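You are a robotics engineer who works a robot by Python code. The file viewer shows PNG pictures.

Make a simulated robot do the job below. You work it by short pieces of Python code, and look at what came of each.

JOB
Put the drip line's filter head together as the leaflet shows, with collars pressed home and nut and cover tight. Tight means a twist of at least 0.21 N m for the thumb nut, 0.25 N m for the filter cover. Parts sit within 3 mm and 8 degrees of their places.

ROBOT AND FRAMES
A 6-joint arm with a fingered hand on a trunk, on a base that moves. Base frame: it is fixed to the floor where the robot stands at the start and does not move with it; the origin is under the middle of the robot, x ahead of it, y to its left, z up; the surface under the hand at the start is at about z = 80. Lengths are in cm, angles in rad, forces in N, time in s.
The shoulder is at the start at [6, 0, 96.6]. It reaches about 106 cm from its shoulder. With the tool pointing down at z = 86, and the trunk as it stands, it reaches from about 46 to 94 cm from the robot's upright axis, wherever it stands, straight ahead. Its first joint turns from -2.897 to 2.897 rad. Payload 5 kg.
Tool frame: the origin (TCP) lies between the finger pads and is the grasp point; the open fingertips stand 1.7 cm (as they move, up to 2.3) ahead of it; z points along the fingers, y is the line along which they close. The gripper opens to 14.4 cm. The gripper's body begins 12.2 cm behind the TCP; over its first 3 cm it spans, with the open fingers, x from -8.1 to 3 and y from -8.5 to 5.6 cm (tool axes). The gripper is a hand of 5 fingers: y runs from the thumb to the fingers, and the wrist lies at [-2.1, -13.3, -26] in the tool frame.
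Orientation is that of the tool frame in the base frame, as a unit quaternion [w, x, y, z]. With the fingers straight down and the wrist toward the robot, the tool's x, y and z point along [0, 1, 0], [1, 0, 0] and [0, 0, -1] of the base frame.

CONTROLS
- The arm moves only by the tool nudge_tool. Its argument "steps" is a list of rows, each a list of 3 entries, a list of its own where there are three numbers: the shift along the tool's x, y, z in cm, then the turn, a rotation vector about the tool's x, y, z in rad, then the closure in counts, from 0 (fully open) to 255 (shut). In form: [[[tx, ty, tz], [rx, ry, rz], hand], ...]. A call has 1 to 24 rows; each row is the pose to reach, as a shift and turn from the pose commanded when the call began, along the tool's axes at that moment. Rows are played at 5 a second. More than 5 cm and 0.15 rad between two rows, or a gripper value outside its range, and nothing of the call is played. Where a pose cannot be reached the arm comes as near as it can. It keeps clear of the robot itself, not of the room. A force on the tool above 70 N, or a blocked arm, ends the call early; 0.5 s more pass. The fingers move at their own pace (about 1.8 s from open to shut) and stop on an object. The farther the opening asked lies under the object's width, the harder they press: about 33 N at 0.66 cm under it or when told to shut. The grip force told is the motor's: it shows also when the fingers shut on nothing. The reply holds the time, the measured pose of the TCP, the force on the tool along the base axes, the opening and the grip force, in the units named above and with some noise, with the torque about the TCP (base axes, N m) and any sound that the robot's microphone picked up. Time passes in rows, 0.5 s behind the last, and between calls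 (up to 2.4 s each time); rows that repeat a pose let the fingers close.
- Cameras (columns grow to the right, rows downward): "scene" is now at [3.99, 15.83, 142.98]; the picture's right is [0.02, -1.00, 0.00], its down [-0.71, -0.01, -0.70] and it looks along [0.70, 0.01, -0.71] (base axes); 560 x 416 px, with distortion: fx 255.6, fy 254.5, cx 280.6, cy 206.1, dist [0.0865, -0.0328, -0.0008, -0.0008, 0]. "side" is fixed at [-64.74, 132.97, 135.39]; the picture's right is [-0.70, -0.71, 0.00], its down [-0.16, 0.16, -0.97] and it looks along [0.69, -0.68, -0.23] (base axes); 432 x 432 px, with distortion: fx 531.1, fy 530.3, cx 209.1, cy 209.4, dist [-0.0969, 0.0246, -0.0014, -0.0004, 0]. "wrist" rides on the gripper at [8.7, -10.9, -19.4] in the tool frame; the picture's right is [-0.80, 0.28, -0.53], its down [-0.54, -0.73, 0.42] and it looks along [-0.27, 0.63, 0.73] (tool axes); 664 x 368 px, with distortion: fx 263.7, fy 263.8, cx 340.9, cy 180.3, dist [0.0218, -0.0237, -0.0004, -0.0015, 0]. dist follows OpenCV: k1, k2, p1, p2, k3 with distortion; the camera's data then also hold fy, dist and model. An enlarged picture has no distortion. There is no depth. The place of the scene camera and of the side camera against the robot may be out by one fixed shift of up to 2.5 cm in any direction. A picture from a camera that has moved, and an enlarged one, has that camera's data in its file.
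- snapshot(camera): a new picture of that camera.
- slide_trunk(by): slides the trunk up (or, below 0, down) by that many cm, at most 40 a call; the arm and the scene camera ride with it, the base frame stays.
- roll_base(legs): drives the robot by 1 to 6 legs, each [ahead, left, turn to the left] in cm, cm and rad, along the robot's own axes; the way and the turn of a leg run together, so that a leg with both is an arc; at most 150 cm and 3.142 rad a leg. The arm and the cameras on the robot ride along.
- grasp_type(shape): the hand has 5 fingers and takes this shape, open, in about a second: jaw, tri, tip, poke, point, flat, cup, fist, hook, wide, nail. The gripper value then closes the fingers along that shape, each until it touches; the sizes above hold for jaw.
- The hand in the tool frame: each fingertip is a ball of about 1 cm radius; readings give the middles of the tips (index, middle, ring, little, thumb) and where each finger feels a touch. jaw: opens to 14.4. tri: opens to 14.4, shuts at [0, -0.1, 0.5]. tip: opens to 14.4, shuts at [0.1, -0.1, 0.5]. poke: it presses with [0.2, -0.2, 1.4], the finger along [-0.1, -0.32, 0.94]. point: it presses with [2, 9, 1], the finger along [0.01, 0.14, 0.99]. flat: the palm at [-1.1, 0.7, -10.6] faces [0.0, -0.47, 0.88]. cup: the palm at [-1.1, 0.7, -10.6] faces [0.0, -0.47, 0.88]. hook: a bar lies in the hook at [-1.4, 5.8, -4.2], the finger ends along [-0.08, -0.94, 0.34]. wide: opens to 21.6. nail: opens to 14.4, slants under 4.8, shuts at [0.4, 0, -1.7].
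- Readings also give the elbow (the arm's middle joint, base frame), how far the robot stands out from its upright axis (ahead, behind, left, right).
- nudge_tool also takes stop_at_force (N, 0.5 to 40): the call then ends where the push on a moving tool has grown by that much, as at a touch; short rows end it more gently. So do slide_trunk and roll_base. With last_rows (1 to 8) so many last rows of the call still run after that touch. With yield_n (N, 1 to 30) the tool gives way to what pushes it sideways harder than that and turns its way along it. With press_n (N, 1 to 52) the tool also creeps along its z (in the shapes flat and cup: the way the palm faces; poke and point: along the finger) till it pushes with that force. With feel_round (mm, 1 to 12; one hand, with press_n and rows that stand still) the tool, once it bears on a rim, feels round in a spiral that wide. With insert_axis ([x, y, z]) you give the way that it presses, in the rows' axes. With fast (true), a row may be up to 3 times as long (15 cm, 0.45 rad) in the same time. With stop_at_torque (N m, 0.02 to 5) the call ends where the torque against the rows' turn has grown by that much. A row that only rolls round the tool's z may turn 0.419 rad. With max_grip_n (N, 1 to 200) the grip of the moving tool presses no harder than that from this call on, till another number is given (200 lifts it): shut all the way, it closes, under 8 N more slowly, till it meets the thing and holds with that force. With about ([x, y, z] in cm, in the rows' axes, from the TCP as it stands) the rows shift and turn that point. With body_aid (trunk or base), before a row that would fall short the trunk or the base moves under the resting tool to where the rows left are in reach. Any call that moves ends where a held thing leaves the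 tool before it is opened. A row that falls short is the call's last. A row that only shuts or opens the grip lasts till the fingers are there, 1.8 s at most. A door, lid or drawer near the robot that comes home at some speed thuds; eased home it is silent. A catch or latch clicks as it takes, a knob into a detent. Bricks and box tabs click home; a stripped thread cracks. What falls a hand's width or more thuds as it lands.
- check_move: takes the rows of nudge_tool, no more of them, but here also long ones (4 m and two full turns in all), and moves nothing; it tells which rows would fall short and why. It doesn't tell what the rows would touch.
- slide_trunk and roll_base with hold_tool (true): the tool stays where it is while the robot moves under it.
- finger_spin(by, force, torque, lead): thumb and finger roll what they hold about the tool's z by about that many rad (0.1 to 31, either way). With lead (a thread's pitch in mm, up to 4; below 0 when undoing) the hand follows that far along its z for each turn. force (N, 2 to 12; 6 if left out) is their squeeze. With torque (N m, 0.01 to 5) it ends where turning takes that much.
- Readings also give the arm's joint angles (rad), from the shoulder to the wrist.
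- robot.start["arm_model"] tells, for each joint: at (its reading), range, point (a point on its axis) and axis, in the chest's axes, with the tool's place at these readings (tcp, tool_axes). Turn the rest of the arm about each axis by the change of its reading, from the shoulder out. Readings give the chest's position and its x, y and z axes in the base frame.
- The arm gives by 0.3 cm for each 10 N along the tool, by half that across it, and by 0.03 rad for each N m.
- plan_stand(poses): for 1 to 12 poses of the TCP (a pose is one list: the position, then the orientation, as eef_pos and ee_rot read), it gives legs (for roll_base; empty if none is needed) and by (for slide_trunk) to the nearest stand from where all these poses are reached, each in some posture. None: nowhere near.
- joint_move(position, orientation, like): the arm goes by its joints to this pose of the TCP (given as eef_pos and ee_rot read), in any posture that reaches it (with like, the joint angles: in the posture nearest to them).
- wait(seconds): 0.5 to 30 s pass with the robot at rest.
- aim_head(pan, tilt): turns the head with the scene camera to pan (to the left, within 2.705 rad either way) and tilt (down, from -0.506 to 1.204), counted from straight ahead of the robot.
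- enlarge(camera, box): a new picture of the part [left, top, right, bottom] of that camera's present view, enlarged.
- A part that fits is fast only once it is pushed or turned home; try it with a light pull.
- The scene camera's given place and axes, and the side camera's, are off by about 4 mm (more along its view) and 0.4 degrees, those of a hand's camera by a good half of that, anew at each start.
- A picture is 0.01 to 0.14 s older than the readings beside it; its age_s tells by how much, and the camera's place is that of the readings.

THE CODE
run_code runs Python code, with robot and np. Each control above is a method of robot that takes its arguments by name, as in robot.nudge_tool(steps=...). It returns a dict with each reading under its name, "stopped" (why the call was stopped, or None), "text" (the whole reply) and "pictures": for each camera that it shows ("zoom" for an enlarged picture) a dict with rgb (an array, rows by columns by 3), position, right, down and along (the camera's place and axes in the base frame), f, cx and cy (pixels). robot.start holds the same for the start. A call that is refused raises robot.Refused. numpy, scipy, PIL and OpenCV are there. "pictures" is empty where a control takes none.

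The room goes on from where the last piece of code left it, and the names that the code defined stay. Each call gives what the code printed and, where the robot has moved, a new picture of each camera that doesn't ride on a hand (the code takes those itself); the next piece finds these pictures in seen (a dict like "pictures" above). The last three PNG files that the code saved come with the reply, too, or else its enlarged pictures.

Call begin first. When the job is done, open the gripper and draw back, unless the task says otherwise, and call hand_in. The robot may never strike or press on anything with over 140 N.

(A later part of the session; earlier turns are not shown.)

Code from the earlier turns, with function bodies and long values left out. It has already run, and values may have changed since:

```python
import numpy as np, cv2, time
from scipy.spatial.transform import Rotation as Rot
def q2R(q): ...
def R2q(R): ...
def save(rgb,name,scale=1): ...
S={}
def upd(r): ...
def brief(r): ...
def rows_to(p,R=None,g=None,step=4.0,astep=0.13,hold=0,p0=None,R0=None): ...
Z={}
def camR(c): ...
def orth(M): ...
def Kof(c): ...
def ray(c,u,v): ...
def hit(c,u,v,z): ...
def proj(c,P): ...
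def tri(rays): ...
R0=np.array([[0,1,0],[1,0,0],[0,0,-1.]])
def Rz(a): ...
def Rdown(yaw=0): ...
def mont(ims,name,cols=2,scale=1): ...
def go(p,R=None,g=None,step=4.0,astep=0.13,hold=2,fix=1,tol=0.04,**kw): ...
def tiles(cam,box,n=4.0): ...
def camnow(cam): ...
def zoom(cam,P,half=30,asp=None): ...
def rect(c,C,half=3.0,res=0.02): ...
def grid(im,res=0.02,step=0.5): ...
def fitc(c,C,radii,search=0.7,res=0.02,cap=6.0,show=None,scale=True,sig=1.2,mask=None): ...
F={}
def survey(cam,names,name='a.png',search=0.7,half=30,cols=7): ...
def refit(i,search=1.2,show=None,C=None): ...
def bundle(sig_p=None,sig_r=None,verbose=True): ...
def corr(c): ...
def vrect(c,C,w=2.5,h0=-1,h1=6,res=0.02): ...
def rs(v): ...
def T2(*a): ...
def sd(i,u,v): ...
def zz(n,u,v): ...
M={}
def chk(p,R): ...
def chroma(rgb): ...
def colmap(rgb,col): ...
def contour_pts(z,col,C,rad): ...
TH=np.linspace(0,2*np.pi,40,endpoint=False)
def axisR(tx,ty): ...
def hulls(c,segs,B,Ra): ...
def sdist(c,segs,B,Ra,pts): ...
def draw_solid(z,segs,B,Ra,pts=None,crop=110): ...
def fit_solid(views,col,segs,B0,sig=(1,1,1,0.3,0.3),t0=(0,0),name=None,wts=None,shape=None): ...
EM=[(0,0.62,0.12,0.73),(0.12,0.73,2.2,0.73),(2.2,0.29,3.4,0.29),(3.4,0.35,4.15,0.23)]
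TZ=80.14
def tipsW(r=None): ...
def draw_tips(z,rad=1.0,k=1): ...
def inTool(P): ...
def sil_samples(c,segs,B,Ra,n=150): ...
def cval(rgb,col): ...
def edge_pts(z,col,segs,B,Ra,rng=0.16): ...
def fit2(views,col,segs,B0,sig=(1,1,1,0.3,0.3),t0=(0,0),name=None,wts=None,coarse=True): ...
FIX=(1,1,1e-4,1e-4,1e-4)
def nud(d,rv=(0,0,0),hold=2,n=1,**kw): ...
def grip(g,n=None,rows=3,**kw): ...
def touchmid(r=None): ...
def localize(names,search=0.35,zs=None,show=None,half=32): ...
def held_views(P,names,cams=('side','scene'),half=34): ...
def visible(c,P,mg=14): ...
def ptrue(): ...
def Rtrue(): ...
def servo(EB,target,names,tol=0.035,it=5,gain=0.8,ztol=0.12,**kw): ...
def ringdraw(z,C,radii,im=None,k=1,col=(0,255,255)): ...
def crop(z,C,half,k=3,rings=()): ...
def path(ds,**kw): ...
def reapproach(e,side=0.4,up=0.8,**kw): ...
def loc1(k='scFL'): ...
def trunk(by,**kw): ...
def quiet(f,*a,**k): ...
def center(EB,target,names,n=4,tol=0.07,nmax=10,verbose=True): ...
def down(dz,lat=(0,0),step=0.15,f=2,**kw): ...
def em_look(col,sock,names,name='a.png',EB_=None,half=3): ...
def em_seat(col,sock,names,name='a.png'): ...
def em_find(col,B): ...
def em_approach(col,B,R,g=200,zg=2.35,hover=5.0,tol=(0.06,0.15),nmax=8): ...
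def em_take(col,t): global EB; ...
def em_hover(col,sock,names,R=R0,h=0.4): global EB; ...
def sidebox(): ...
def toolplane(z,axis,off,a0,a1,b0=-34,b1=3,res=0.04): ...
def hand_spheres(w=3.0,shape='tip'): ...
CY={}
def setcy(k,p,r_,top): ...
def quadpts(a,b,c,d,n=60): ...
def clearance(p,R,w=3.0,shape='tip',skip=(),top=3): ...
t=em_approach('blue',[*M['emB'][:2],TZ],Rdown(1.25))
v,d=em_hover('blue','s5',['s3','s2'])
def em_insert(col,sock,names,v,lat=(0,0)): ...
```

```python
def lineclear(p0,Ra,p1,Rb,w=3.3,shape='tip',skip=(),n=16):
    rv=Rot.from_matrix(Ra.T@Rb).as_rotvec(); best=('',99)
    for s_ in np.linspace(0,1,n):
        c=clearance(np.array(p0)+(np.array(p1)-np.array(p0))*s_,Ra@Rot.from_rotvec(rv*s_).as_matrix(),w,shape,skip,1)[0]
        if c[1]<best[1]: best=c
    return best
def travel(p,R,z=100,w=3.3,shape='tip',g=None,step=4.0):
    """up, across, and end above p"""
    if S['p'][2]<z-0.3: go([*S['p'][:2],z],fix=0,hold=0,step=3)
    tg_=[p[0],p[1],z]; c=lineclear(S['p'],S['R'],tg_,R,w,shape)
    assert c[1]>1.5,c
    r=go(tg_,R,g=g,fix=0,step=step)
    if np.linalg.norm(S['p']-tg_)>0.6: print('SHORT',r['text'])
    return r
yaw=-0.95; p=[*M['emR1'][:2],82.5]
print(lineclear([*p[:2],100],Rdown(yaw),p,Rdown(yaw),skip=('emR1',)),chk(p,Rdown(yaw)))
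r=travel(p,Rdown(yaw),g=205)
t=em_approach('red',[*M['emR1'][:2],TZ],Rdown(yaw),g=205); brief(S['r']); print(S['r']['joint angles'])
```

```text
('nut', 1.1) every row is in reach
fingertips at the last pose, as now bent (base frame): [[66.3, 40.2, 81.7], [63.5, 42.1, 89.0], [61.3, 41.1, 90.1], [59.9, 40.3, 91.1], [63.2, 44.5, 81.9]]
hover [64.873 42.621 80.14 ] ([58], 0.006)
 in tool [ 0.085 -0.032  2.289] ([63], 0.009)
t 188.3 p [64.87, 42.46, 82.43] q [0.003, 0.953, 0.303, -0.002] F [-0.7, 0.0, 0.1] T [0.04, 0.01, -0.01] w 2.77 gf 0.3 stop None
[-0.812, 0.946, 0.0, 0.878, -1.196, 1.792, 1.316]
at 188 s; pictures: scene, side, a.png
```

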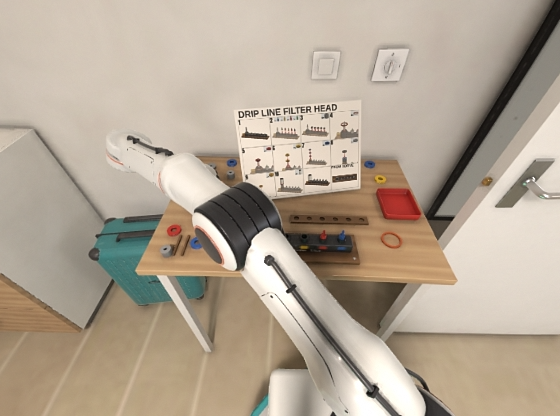

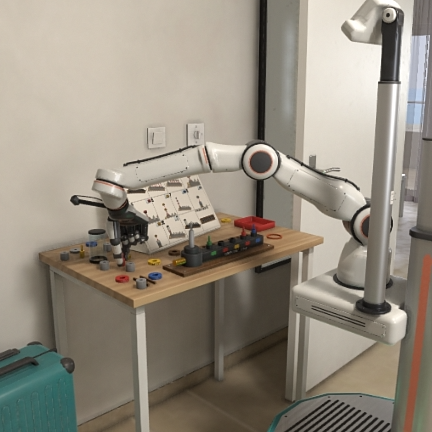

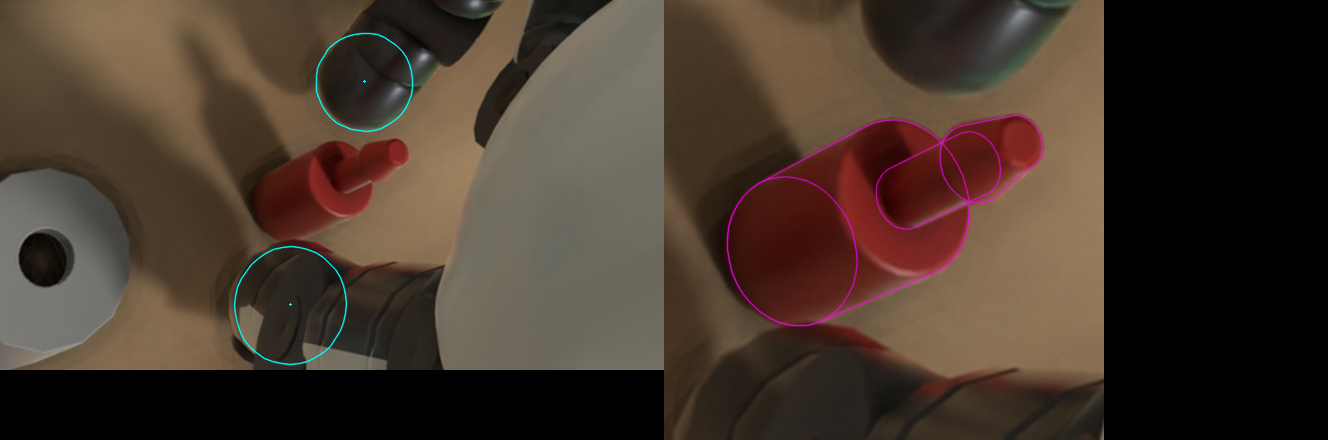

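```python
em_take('red',t); CY.pop('emR1');CY.pop('emR1_t')
r=travel(F['s2']['C'],R0,z=100.5)
v,d=em_hover('red','s2',['scFL','yel1','scNL'])
if np.linalg.norm(v[:2]-F['s2']['C'][:2])<0.2: em_insert('red','s2',['scFL','yel1','scNL'],v,(0,0))
```

```text
grip 1.04 6.3 [[0.15, 0.6, 0.6], None, None, None, [0.04, -0.88, 0.4]]
[[0.22, 0.58, 0.55], None, None, None, [0.09, -0.88, 0.38]]
EB [ 0.095 -0.14   2.289] -> [ 0.048 -0.203  2.255] [0.036 0.003] ([55, 87], 0.02)
 err [ 0.019 -0.087 -0.848] mean-err [ 0.019 -0.087 -0.848]
 err [-0.064  0.115 -0.105] mean-err [-0.032  0.057 -0.052]
 err [ 0.128 -0.054  0.191] mean-err [ 0.043 -0.018  0.064]
 err [-0.13   0.08   0.221] mean-err [-0.032  0.02   0.055]
 err [0.073 0.114 0.168] mean-err [0.015 0.023 0.034]
 err [0.077 0.091 0.032] mean-err [0.013 0.015 0.005]
emitter (array([48.427, 15.489, 86.324,  0.034, -0.002]), [55, 90], 0.012) rel socket [-0.039 -0.074  0.388] in tool [ 0.081 -0.144  2.247]
t 204.5 p [48.81, 15.38, 87.72] q [-0.001, 0.708, 0.706, -0.003] F [0.0, 0.3, 0.4] T [-0.02, 0.01, 0.02] w 1.06 gf 6.4 stop None
emitter (array([48.557, 15.496, 85.431,  0.026, -0.031]), [55, 76], 0.016) rel socket [ 0.091 -0.066 -0.505] in tool [ 0.129 -0.18   2.246]
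t 205.7 p [48.75, 15.57, 87.3] q [-0.001, 0.708, 0.706, -0.003] F [-0.7, 0.5, 0.1] T [-0.03, 0.0, 0.01] w 1.06 gf 6.3 stop None
emitter (array([48.518, 15.523, 85.034,  0.027, -0.02 ]), [54, 65], 0.021) rel socket [ 0.052 -0.039 -0.902] in tool [ 0.038 -0.201  2.253]
emitter (array([48.455, 15.563, 84.79 ,  0.   ,  0.019]), [56, 81, 31], 0.011) rel socket [-0.011  0.001 -1.147]
at 210 s; pictures: scene, side, a.png, b.png, c.png
```

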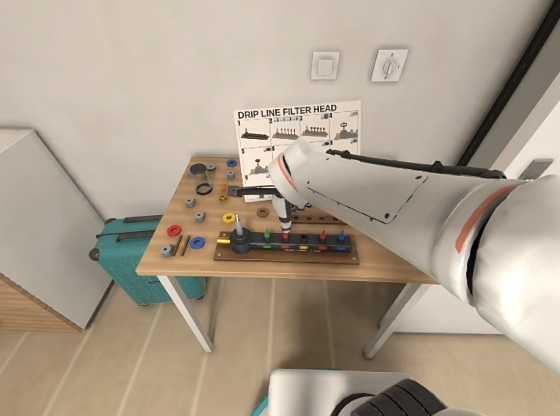

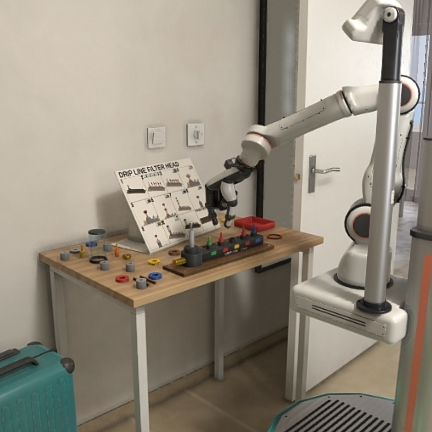

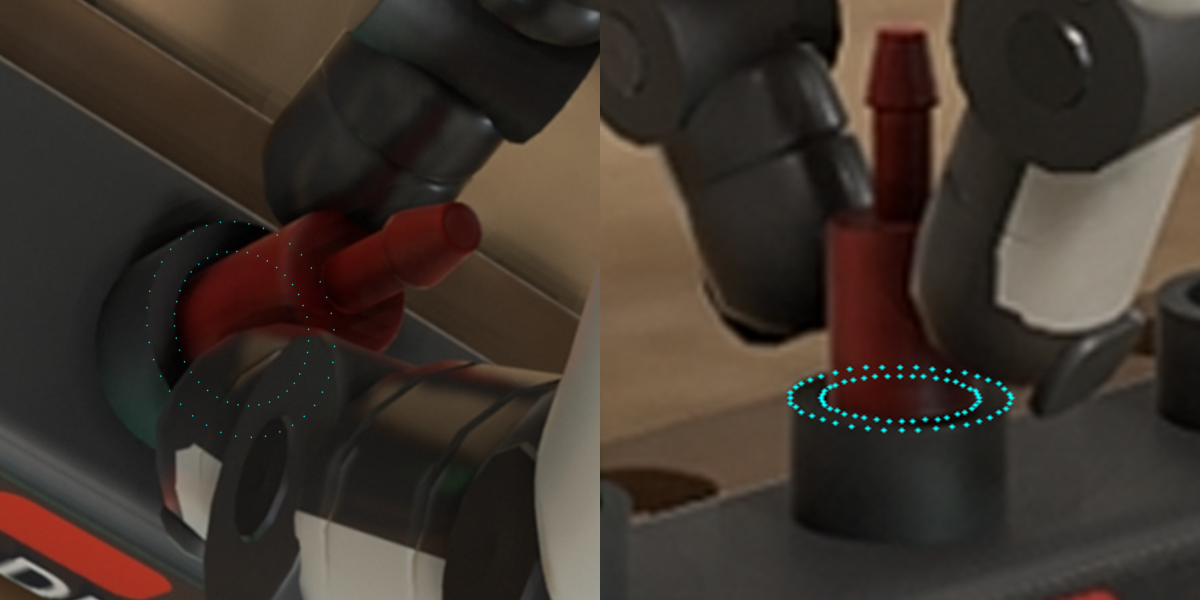

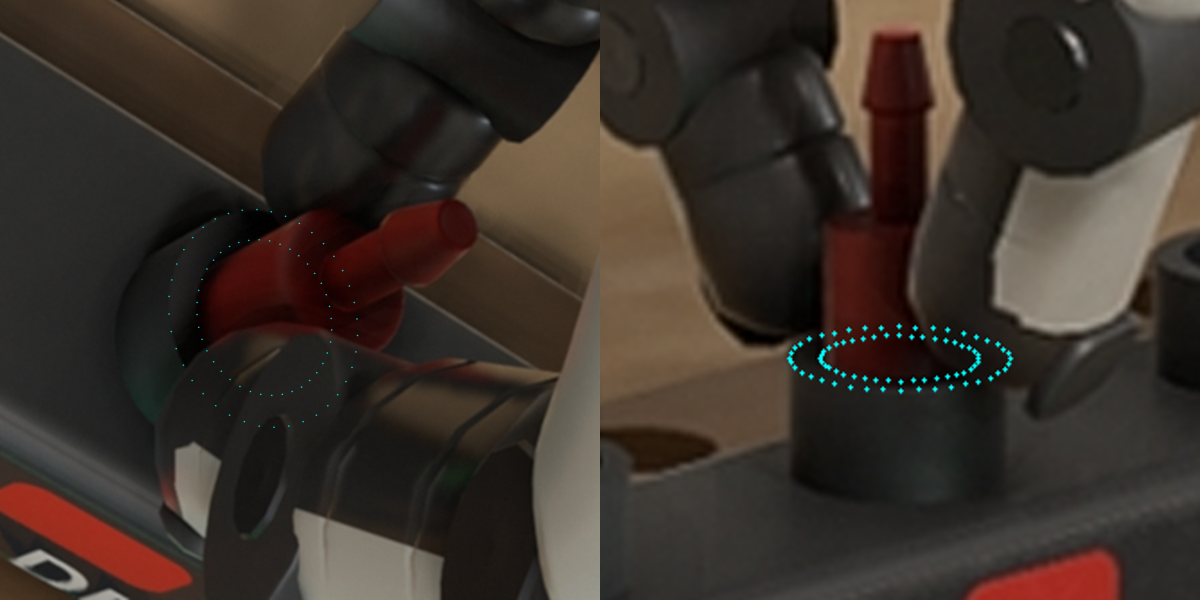

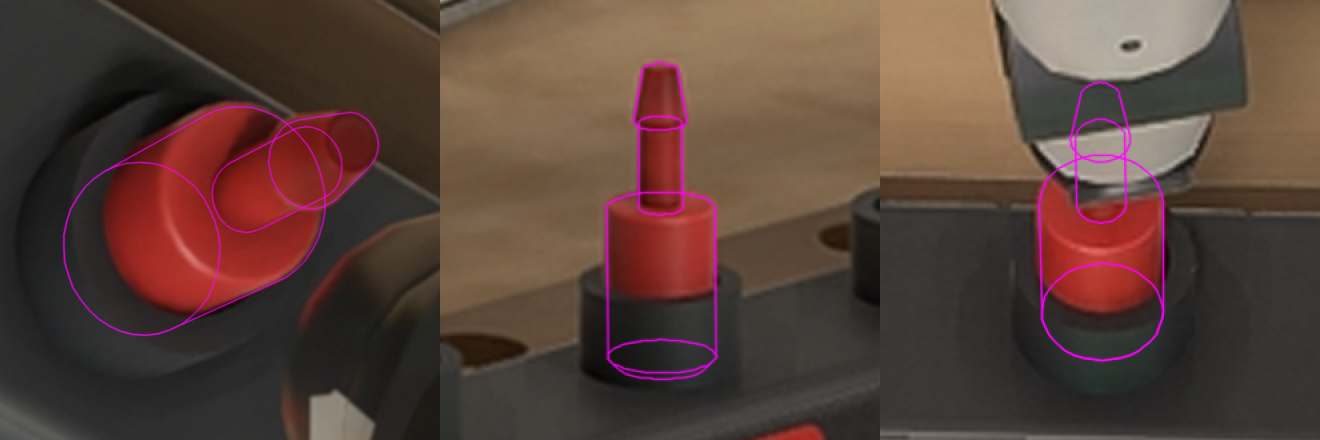

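```python
r=travel([64,36],Rdown(0.3),z=102)
localize(['yel1','colMid','colMidL','red','colFarR','plate'])
FV=[zoom('wrist',[74.2,45.4,85],48),zoom('wrist',[83,48,81],34)]
for z in FV: z['D']=S['D']
r=go([66,50,103],Rdown(0.5),fix=0); brief(r)
localize(['colMid','colMidL','red','colFarR','plate','blueFarL'])
FV+=[zoom('wrist',[74.2,45.4,85],48),zoom('wrist',[83,48,81],34)]
for z in FV[2:]: z['D']=S['D']
mont(FV,'a.png',2)
zc=zoom('side',[74.2,45.4,85],36)
mont([vrect(zc,[74.2,45.44,80],4,-1,11.5,0.02),vrect(zoom('side',M['nut'],36),[*M['nut'][:2],80],2.5,-1,3,0.0125)],'b.png',2)
r=upd(robot.grasp_type(shape='tri')); S['g']=0
for g in (110,140,170,200):
    r=grip(g); print(g,r['gripper_width'],r['fingertips'])
z=zoom('wrist',S['p'],60); z2=zoom('side',S['p']+[0,0,4],40); mont([draw_tips(z),z2],'c.png',2)
```

```text
loc [('yel1', [0.06, 0.14], np.float64(1.7)), ('colMid', [0.06, 0.12], np.float64(1.8)), ('colMidL', [0.04, 0.12], np.float64(1.7)), ('red', [0.07, 0.11], np.float64(1.5)), ('colFarR', [0.05, 0.11], np.float64(1.5)), ('plate', [0.08, 0.13], np.float64(1.5))] D [ 0.037  0.116 -0.026  0.    -0.001 -0.   ] res 1.1
t 214.8 p [65.82, 49.86, 102.89] q [-0.002, 0.507, 0.862, -0.001] F [-0.9, 0.0, 0.3] T [-0.01, 0.05, 0.02] w 3.1 gf 0.1 stop None
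loc [('colMid', [-0.16, 0.09], np.float64(1.8)), ('colMidL', [-0.16, 0.08], np.float64(1.7)), ('red', [-0.16, 0.09], np.float64(1.6))] D [-0.154  0.085 -0.     0.     0.    -0.   ] res 0.3
110 8.18 [[1.18, 5.06, 0.59], [-1.28, 5.14, 0.52], [-3.47, -0.98, -7.92], [-5.22, -1.15, -8.8], [0.02, -5.26, 0.37]]
140 6.45 [[1.16, 4.2, 0.47], [-1.32, 4.23, 0.5], [-3.47, -0.98, -7.92], [-5.12, -1.21, -8.8], [0.03, -4.31, 0.42]]
170 4.82 [[1.15, 3.35, 0.54], [-1.29, 3.43, 0.58], [-3.47, -0.98, -7.92], [-5.2, -1.17, -8.88], [0.03, -3.46, 0.41]]
200 3.21 [[1.25, 2.58, 0.68], [-1.27, 2.55, 0.6], [-3.51, -0.98, -7.79], [-5.2, -1.17, -8.88], [-0.01, -2.59, 0.38]]
at 223 s; pictures: scene, side, a.png, b.png, c.png
```

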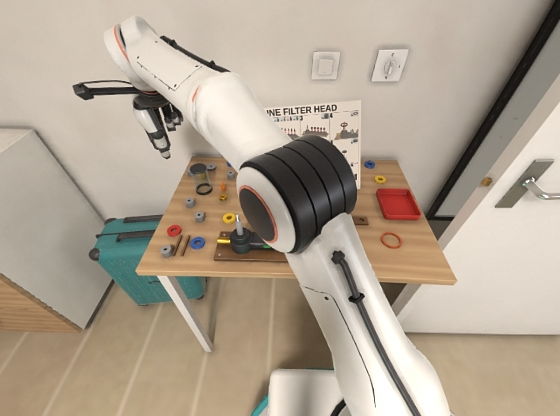

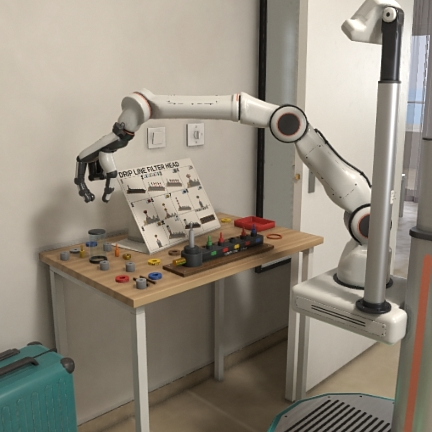

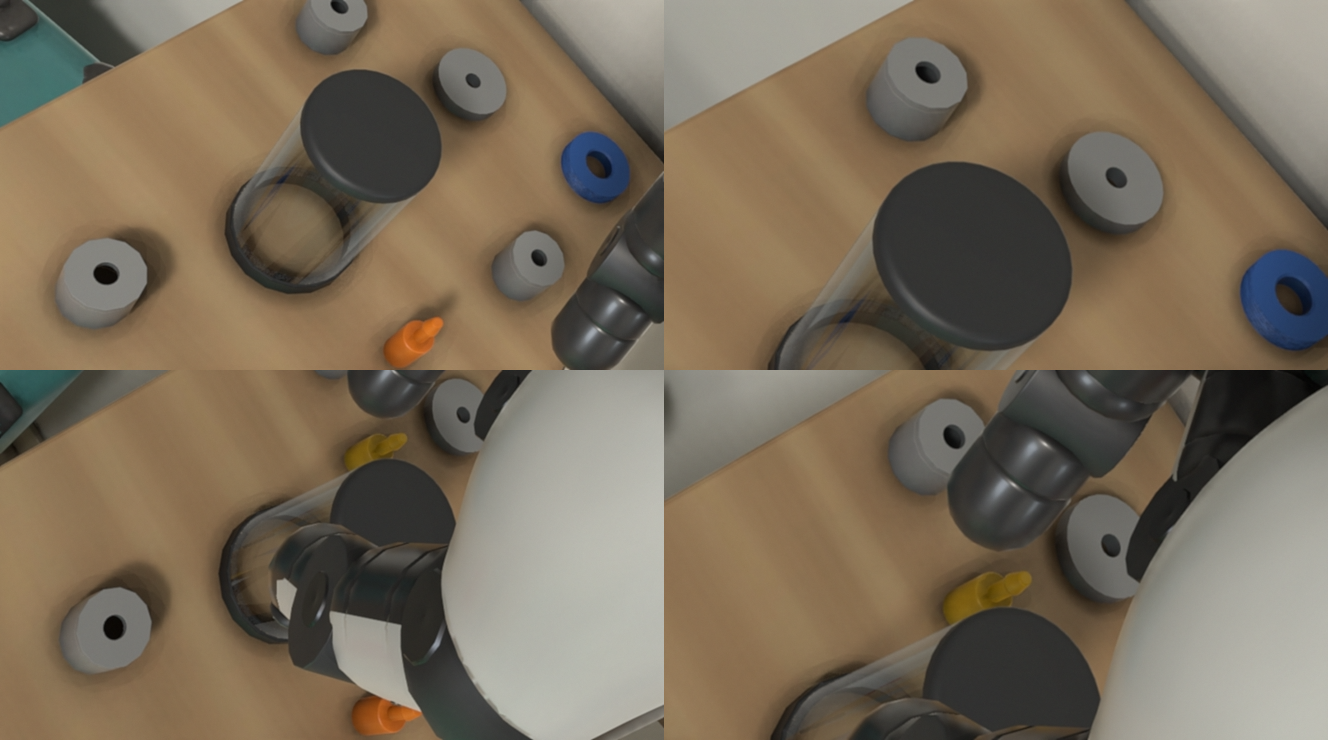

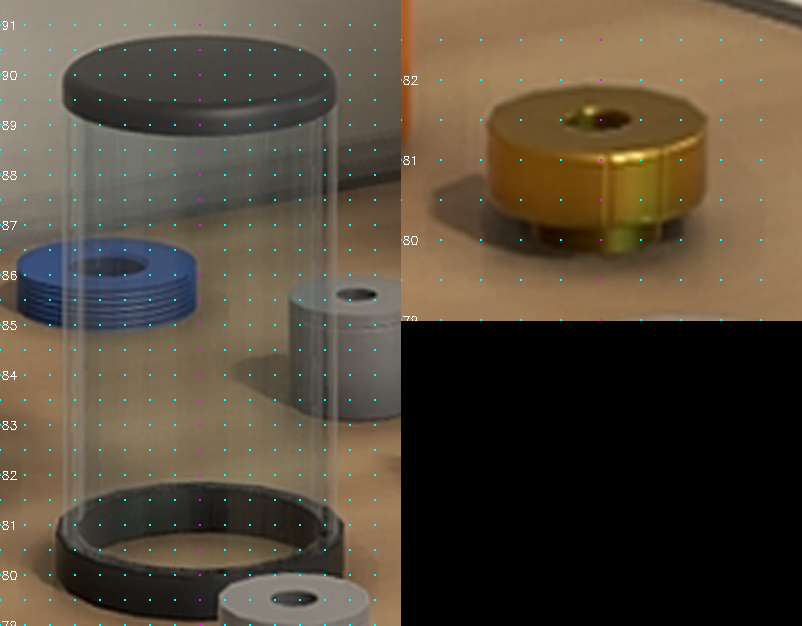

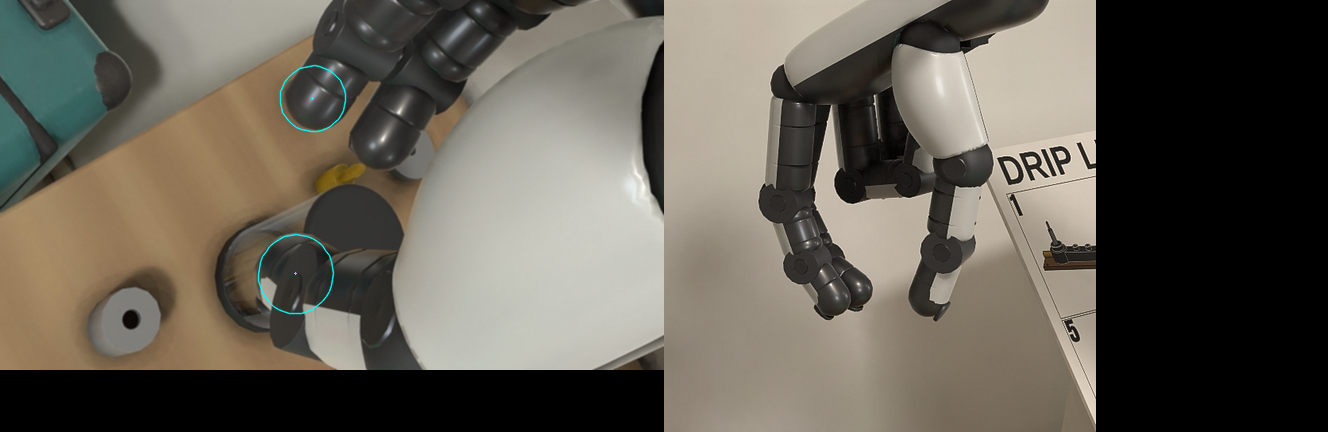

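```python
for z in FV[:2]: print(fitc(z,[74.2,45.44,89.8],[2.72],search=0.5,scale=False))
print(fitc(FV[1],[83.4,52.4,82.38],[0.45,1.43],search=0.8,scale=False), fit2([FV[3],Z['a']],'yellow',EM,[81.03,47.41,TZ],sig=FIX))
CV=np.array([74.2,45.44,80.1]); Rc=Rdown(0.5); GT=np.array([-0.03,0.12])
tp=CV+[0,0,8.9]-Rc@[*GT,0]
print(clearance(tp,Rc,8.2,'tri',skip=('cover',)),chk(tp,Rc)); print(clearance([66,2,89],R0,8.2,'tri'))
r=go(tp+[0,0,11],Rc,g=110,fix=0); r=go(tp+[0,0,4],Rc,fix=0,step=2.5)
z=zoom('wrist',CV+[0,0,9],60); P,s_,sc_=fitc(z,CV+[0,0,9.7],[2.72],search=0.5,scale=False); print(P,sc_,inTool(P))
mont([draw_tips(ringz:=dict(z,rgb=ringdraw(z,P,[2.72]))),zoom('side',S['p'],40)],'a.png',2)
```

```text
(array([74.249, 45.51 , 89.8  ]), 1, np.float64(1.119148594994223))
(array([74.26 , 45.506, 89.8  ]), 1, np.float64(1.133023418569269))
(array([83.166, 52.402, 82.38 ]), 1, np.float64(1.4362271216665943)) (array([80.875, 47.271, 80.14 ,  0.   ,  0.   ]), [47, 46], 0.016)
[('emY_t', 3.3), ('emY', 5.1), ('emO_t', 6.2)] every row is in reach
fingertips at the last pose, as now bent (base frame): [[76.0, 47.7, 88.4], [77.1, 45.5, 88.4], [75.0, 41.9, 96.8], [75.6, 40.3, 97.8], [71.9, 44.2, 88.6]]
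[('leaf', 4.2), ('board', 9.1), ('s5', 9.8)]
[74.366 45.334 89.8  ] 1.1929796677874525 [-0.128  0.192  3.34 ]
at 225 s; pictures: scene, side, a.png
```

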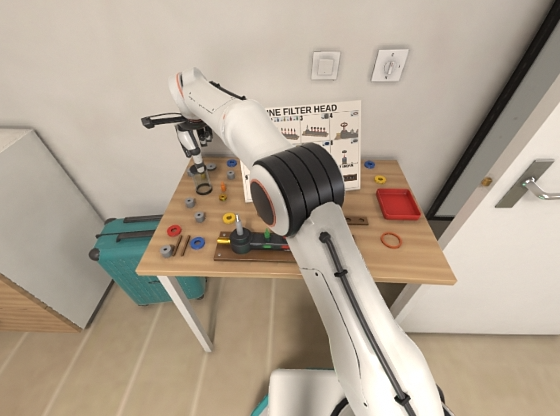

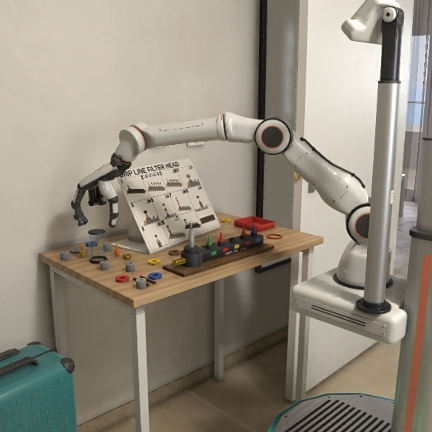

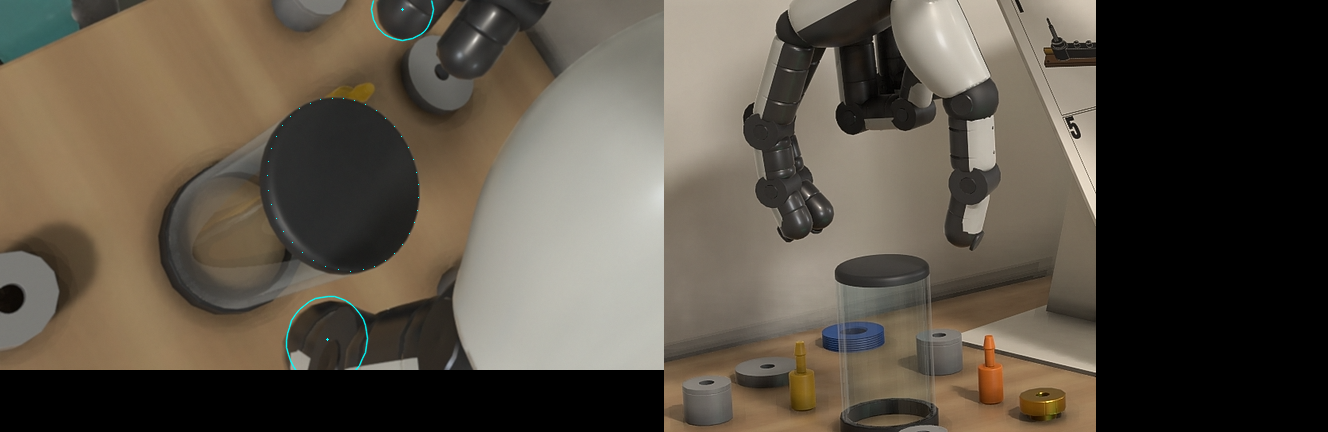

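```python
r=go(tp,Rc,fix=0,step=1.5,stop_at_force=4); brief(r)
z=zoom('wrist',CV+[0,0,9],60); P,s_,sc_=fitc(z,CV+[0,0,9.75],[2.72],search=0.5,scale=False); print(P,sc_,inTool(P))
t=inTool(P)
if np.linalg.norm(t[:2]-GT)>0.2:
    nud(S['R']@[*(t[:2]-GT),0]*0.7); z=zoom('wrist',CV+[0,0,9],60); P,s_,sc_=fitc(z,CV+[0,0,9.75],[2.72],search=0.5,scale=False); print(P,sc_,inTool(P))
r=grip(255,8,rows=5); brief(r); print(r.get('touch'),r['fingertips'])
zgrip=S['p'][2]
r=nud([0,0,1],n=3); brief(r); print(r.get('touch'),r.get('mean force'))
mont([draw_tips(zoom('wrist',S['p']-[0,0,3],70)),zoom('side',S['p']-[0,0,3],40)],'a.png',2)
```

```text
t 227.2 p [74.14, 45.34, 89.08] q [0.001, 0.51, 0.86, 0.0] F [-0.8, -0.9, -0.4] T [-0.02, 0.01, -0.02] w 7.97 gf 0.0 stop None
[74.134 45.44  89.85 ] 1.011178673636232 [ 0.09   0.044 -0.77 ]
t 229.8 p [74.14, 45.33, 89.08] q [0.0, 0.51, 0.86, -0.001] F [0.0, 0.1, 0.4] T [-0.03, 0.01, 0.0] w 4.61 gf 8.8 stop None
[[1.14, 2.34, 0.64], [-1.0, 2.42, 0.52], None, None, [0.19, -2.83, 0.41]] [[1.21, 3.25, 0.56], [-1.29, 3.21, 0.62], [-3.51, -0.96, -9.03], [-5.25, -0.81, -9.79], [-0.06, -3.7, 0.39]]
t 230.9 p [74.02, 45.26, 90.01] q [0.0, 0.51, 0.86, -0.001] F [0.4, 0.2, -0.1] T [-0.03, -0.02, -0.01] w 4.6 gf 7.6 stop None
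[[1.1, 2.42, 0.58], [-1.07, 2.39, 0.58], None, None, [0.24, -2.75, 0.45]] [-0.04, 0.03, -0.44]
at 231 s; pictures: scene, side, a.png
```

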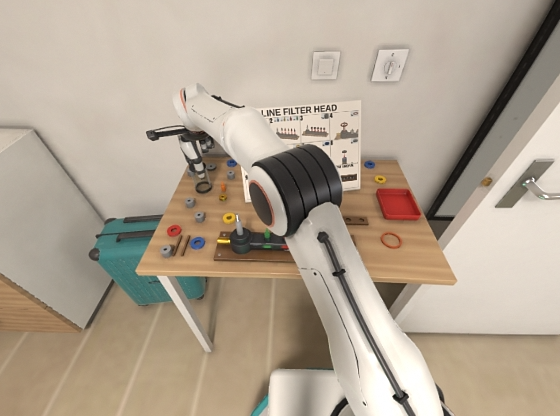

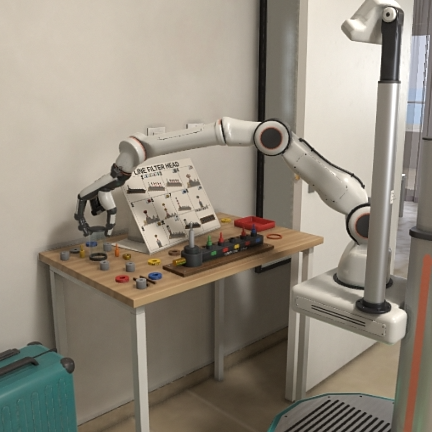

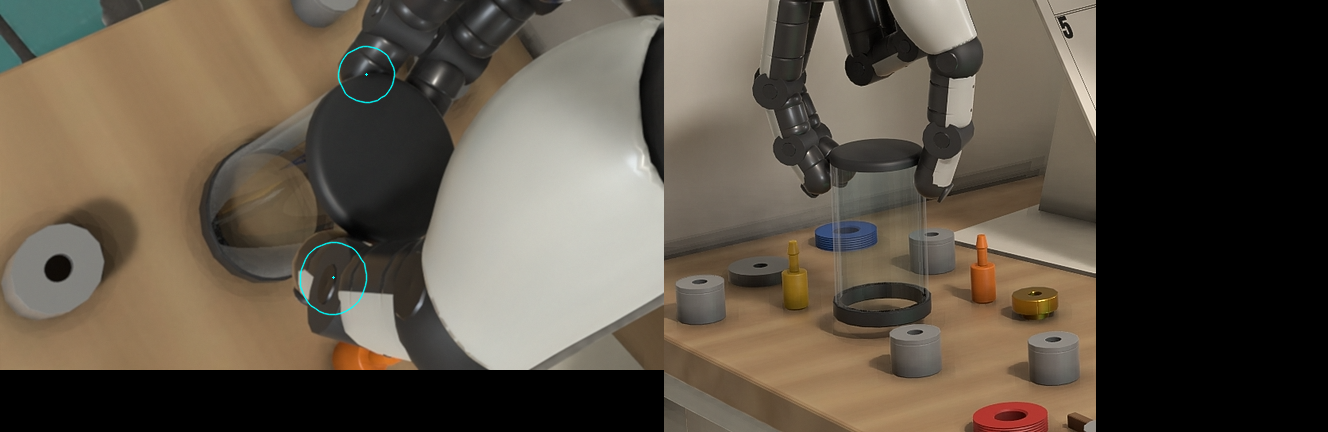

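```python
CY.pop('cover')
r=go([74,45.3,97],fix=0,step=2,hold=0)
print(lineclear(S['p'],S['R'],[63,38,98],Rdown(0.2),5.5,'tri'),lineclear([63,38,98],Rdown(0.2),[66,2,97],R0,5.5,'tri'))
r=go([63,38,98],Rdown(0.2),fix=0,step=2.5,hold=0); r=go([66,2,97],R0,fix=0,step=2.5)
r=go([66,2,90.2],R0,fix=0,step=2); brief(r); print(r.get('touch'))
z1=zoom('side',S['p']-[0,0,5],36); z2=zoom('scene',S['p']-[0,0,5],35)
mont([vrect(z1,[66,2,80],5,-2,12,0.025),vrect(z2,[66,2,80],5,-4,12,0.025)],'a.png',2)
```

```text
('leaf', 6.5) ('leaf', 7.0)
t 239.2 p [66.11, 2.0, 90.13] q [-0.001, 0.707, 0.707, -0.003] F [-0.4, -0.7, -0.6] T [-0.01, 0.0, 0.01] w 4.65 gf 7.9 stop None
[[1.08, 2.41, 0.6], [-0.99, 2.38, 0.55], None, None, [0.25, -2.81, 0.41]]
at 239 s; pictures: scene, side, a.png
```

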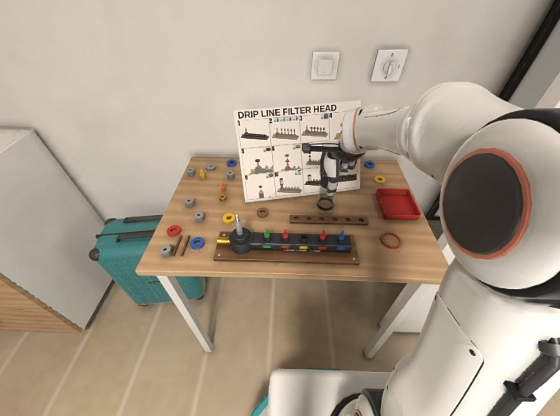

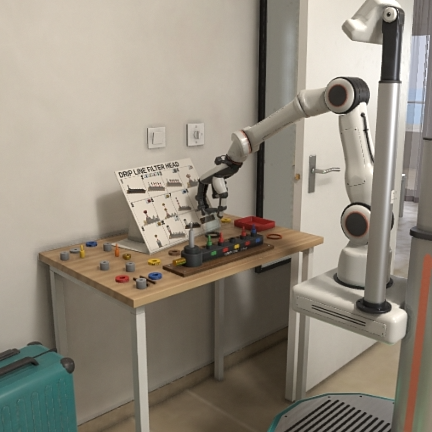

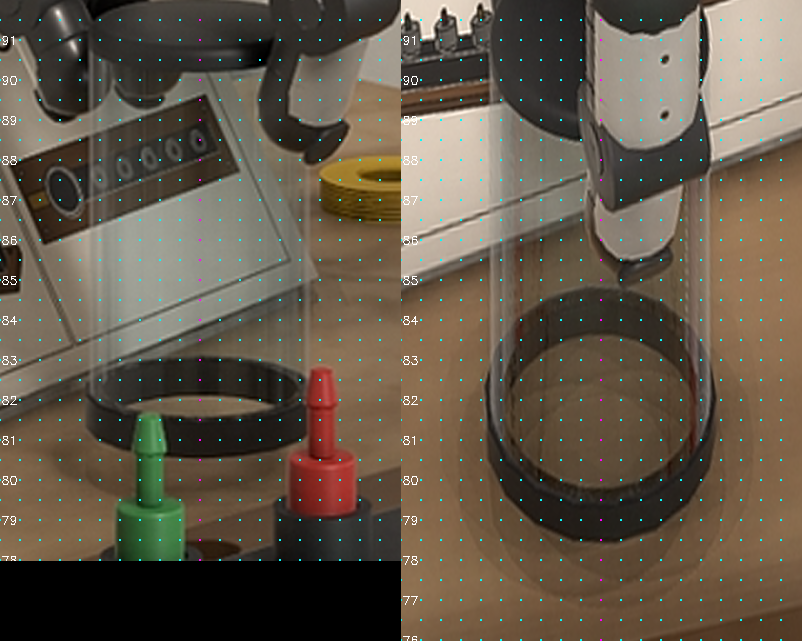

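```python
r=down(1.5,f=1.5,step=0.12); brief(r); print(r.get('mean force'))
r=grip(110,rows=4); brief(r)
r=nud([0,0,6],n=4); brief(r)
setcy('cover',[66.0,2.0],2.95,90.25)
z1=zoom('side',[66,2,85],36)
r=go([60,2,102],R0,fix=0)
r=upd(robot.grasp_type(shape='tip')); r=grip(205)
def chkall(lst):
    for k,p,R in lst:
        t=chk(p,R).split('\n')[0]; print(k,t[:230])
M['colFarL']=np.array([83.17,52.40,82.38]); setcy('colFarL',M['colFarL'],1.5,82.4); M['emY']=np.array([80.88,47.27,84.3]); setcy('emY',M['emY'],.75,82.4); setcy('emY_t',M['emY'],.4,84.35)
for yaw in np.arange(-0.6,1.3,0.3): print('emY',round(yaw,1),clearance([*M['emY'][:2],82.5],Rdown(yaw),3.0,skip=('emY',)))
for yaw in np.arange(-0.6,1.6,0.3): print('colFarL',round(yaw,1),clearance([*M['colFarL'][:2],82.2],Rdown(yaw),4.6,skip=('emY','colFarL')))
for yaw in np.arange(-1.5,1.3,0.3): print('colFarR',round(yaw,1),clearance([*F['colFarR']['C'][:2],82.2],Rdown(yaw),4.6,skip=('emY','colFarR')))
mont([vrect(z1,[66,2,80],5,-2,12,0.025)],'a.png',1)
```

```text
STOPPED stopped in row 12: the force on the tool changed by as much as was asked; the commanded pose now lies on the row's line, as far along as the tool got
t 242.2 p [66.29, 2.08, 89.0] q [-0.001, 0.707, 0.707, -0.003] F [-0.2, -0.8, 1.4] T [0.0, 0.01, 0.0] w 4.62 gf 8.6 stop stopped in row 12: the force on the tool changed by as much as was asked; the commanded pose now lies on the row's line, as far along as the tool got
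None
t 244.3 p [66.29, 2.09, 88.98] q [-0.001, 0.707, 0.707, -0.003] F [-0.1, -0.5, 0.2] T [-0.03, 0.0, -0.01] w 8.22 gf 0.0 stop None
t 245.6 p [66.15, 1.93, 95.09] q [-0.001, 0.707, 0.707, -0.003] F [-0.5, -0.5, 0.8] T [-0.01, 0.02, 0.02] w 8.23 gf 0.1 stop None
emY -0.6 [('plate', 1.6), ('colFarL', 3.1), ('colFarR', 5.0)]
emY -0.3 [('plate', 1.4), ('colFarL', 3.3), ('colFarR', 5.5)]
emY 0.0 [('plate', 1.5), ('colFarL', 2.4), ('colFarR', 5.8)]
emY 0.3 [('colFarL', 1.5), ('plate', 2.0), ('emO_t', 6.6)]
emY 0.6 [('colFarL', 0.6), ('plate', 2.7), ('emO_t', 5.8)]
emY 0.9 [('colFarL', 0.0), ('leaf', 2.8), ('plate', 3.4)]
emY 1.2 [('leaf', -0.6), ('colFarL', -0.1), ('plate', 4.1)]
colFarL -0.6 [('plate', 2.0), ('wall', 6.6), ('colFarR', 8.1)]
colFarL -0.3 [('plate', 2.8), ('wall', 6.1), ('colFarR', 8.2)]
colFarL 0.0 [('plate', 3.8), ('wall', 6.0), ('blueFarL', 9.1)]
colFarL 0.3 [('plate', 4.8), ('wall', 5.7), ('blueFarL', 9.3)]
colFarL 0.6 [('wall', 4.6), ('plate', 5.6), ('leaf', 8.5)]
colFarL 0.9 [('wall', 4.1), ('plate', 4.6), ('leaf', 4.8)]
colFarL 1.2 [('leaf', 1.9), ('plate', 3.5), ('wall', 4.1)]
colFarL 1.5 [('leaf', 1.7), ('plate', 2.6), ('wall', 4.7)]
colFarR -1.5 [('leaf', -1.1), ('emO_t', 4.1), ('wall', 4.1)]
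colFarR -1.2 [('leaf', -1.1), ('emO', 4.7), ('emO_t', 4.8)]
colFarR -0.9 [('leaf', -0.9), ('emO', 3.5), ('emO_t', 3.5)]
colFarR -0.6 [('leaf', -1.7), ('emO_t', 2.3), ('emO', 2.5)]
colFarR -0.3 [('leaf', -1.9), ('emO_t', 1.5), ('emO', 1.8)]
colFarR 0.0 [('leaf', -1.9), ('emO_t', 1.5), ('emO', 1.9)]
colFarR 0.3 [('leaf', -2.3), ('blueFarL', 2.2), ('emO_t', 2.4)]
colFarR 0.6 [('leaf', -1.9), ('blueFarL', 2.8), ('emO_t', 3.7)]
colFarR 0.9 [('leaf', -2.6), ('plate', 3.6), ('blueFarL', 3.8)]
colFarR 1.2 [('leaf', -3.8), ('plate', 3.8), ('blueFarL', 4.8)]
at 251 s; pictures: scene, side, a.png
```

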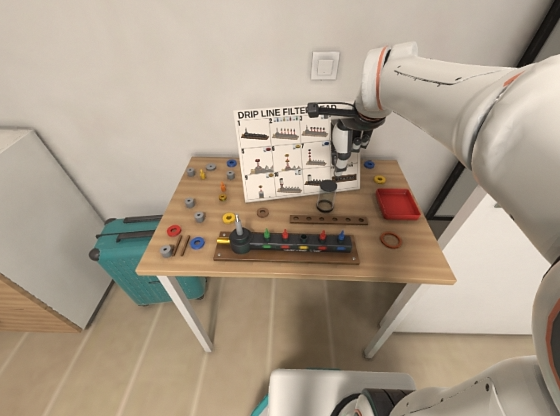

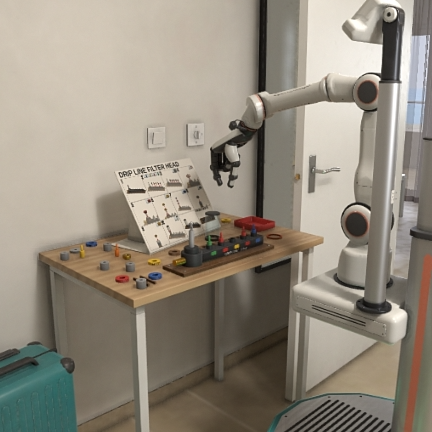

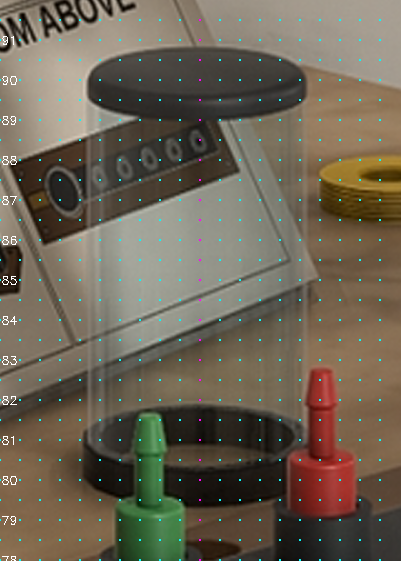

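```python
hp0=S['r']['head pan, tilt']
r=upd(robot.aim_head(pan=1.35,tilt=1.1)); c=r['pictures'].get('scene') or robot.snapshot(camera='scene')['pictures']['scene']
im=c['rgb'].copy()
for cy_ in (0,30):
    uv=proj(c,np.stack([34*np.cos(TH),cy_+34*np.sin(TH),0*TH],1))
    for u in uv:
        if abs(u).max()<2000: cv2.circle(im,(int(u[0]),int(u[1])),2,(255,0,0) if cy_ else (0,0,255),-1)
save(im,'a.png',1.8)
r=upd(robot.aim_head(pan=hp0[0],tilt=hp0[1])); print(r['head pan, tilt'])
```

```text
[0.017, 0.791]
at 254 s; pictures: scene, side, a.png
```

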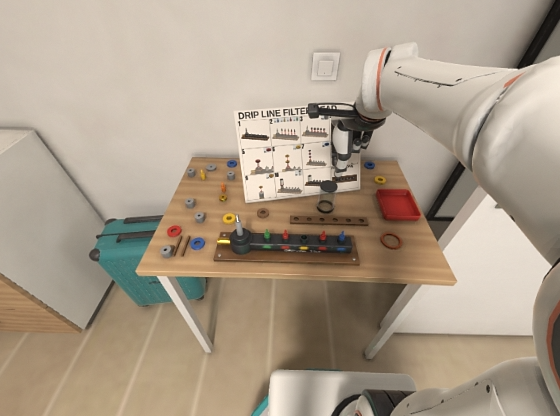

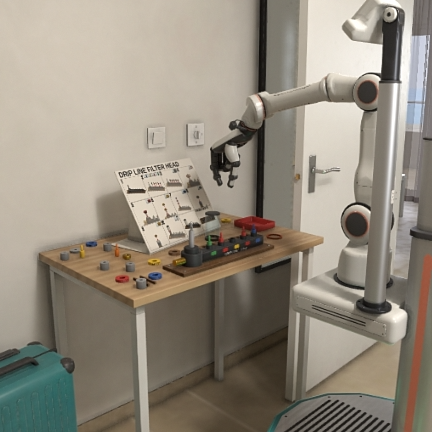

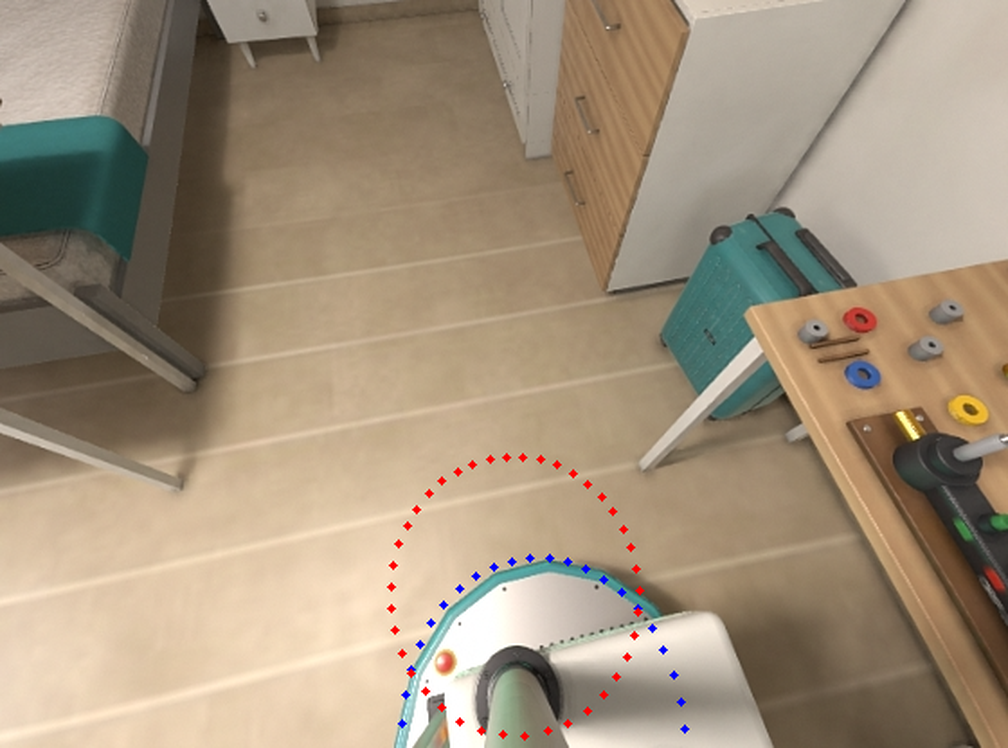

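```python
r=go([55,0,106],R0,fix=0)
r=upd(robot.roll_base(legs=[[0,26,0]])); print(r['text'])
S['sigp']=1.0
D=localize(['yel1','colMid','colMidL','red','blue1','scFL','scNL','plate','colNear','s3'],search=1.2)
S['sigp']=0.15
```

```text
time: 257.2
eef_pos: [54.97, 25.71, 105.96]
ee_rot: [0.001, 0.709, 0.705, 0.005]
ft_force: [0.8, 0.7, 0.6]
ft_torque: [0.08, 0.03, 0.0]
gripper_width: 3.02
grasp_force: 0.1
shape: tip
fingertips: [[-0.03, 2.41, 0.51], [-1.16, -0.46, -6.75], [-3.5, -1.01, -7.87], [-5.12, -1.12, -8.76], [-0.07, -2.52, 0.38]]
joint angles: [0.066, -0.272, 0.0, 1.962, -0.188, 0.935, -0.335]
elbow: [0.66, 26.26, 132.71]
trunk travel left (down, up): [-38.6, 20.4]
robot x, y, heading: [0.08, 26.16, -0.006]
stands out: [61.1, 31.9, 31.9, 31.9]
chest position: [0.12, 26.04, 97.71]
chest axes: [[1.0, -0.0047, -0.0004], [0.0047, 1.0, -0.0001], [0.0004, 0.0, 1.0]]
head pan, tilt: [0.017, 0.791]
loc [('yel1', [-0.11, -0.02], np.float64(1.6)), ('colMid', [-0.1, -0.02], np.float64(1.6)), ('colMidL', [-0.1, -0.03], np.float64(1.6)), ('red', [-0.09, -0.02], np.float64(1.3)), ('blue1', [-0.09, -0.02], np.float64(1.5)), ('scFL', [-0.1, -0.01], np.float64(1.9)), ('scNL', [-0.08, -0.01], np.float64(1.9)), ('plate', [-0.14, -0.04], np.float64(1.5)), ('colNear', [-0.09, -0.02], np.float64(1.7))] D [-0.075 -0.014 -0.03  -0.     0.001 -0.   ] res 1.2
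at 257 s; pictures: scene, side, 795_zoom.png, 796_zoom.png, 797_zoom.png
```

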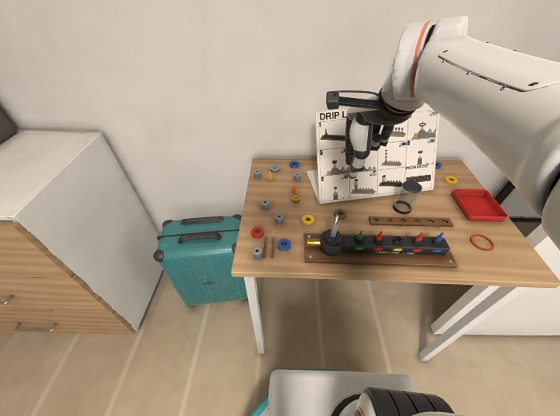

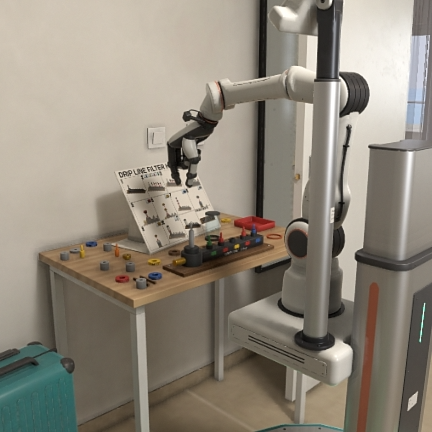

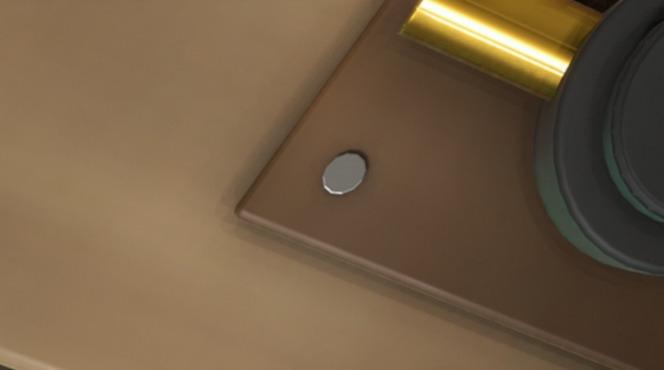

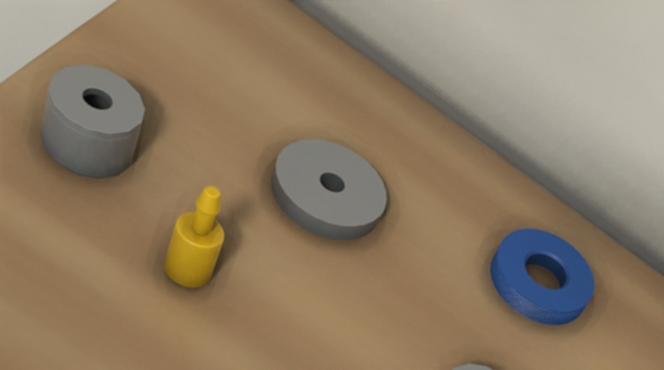

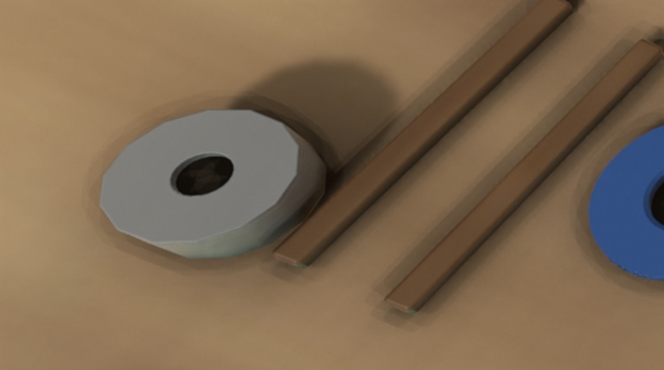

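```python
yaw=0.15; p=[*M['emY'][:2],82.5]
print(lineclear([*p[:2],100],Rdown(yaw),p,Rdown(yaw),skip=('emY',)),chk(p,Rdown(yaw)))
r=travel([62,46],Rdown(yaw),z=103,g=205); r=travel(p,Rdown(yaw),z=97)
t=em_approach('yellow',[*M['emY'][:2],TZ],Rdown(yaw),g=205); brief(S['r']); print(S['r']['joint angles'])
```

```text
('plate', 1.6) every row is in reach
fingertips at the last pose, as now bent (base frame): [[83.3, 47.6, 81.9], [80.6, 46.0, 89.1], [80.5, 43.6, 90.3], [80.5, 42.0, 91.2], [78.4, 46.9, 82.0]]
hover [80.914 47.188 80.14 ] ([59], 0.012)
 in tool [ 0.176 -0.105  2.17 ] ([64], 0.01)
 in tool [ 0.12  -0.118  2.46 ] ([64], 0.009)
t 266.2 p [81.07, 47.18, 82.6] q [0.001, 0.655, 0.755, -0.001] F [0.3, 0.3, -0.4] T [0.0, 0.0, 0.01] w 2.96 gf 0.1 stop None
[-0.274, 0.684, 0.0, 1.325, -0.312, 0.574, 0.099]
at 266 s; pictures: scene, side, a.png
```

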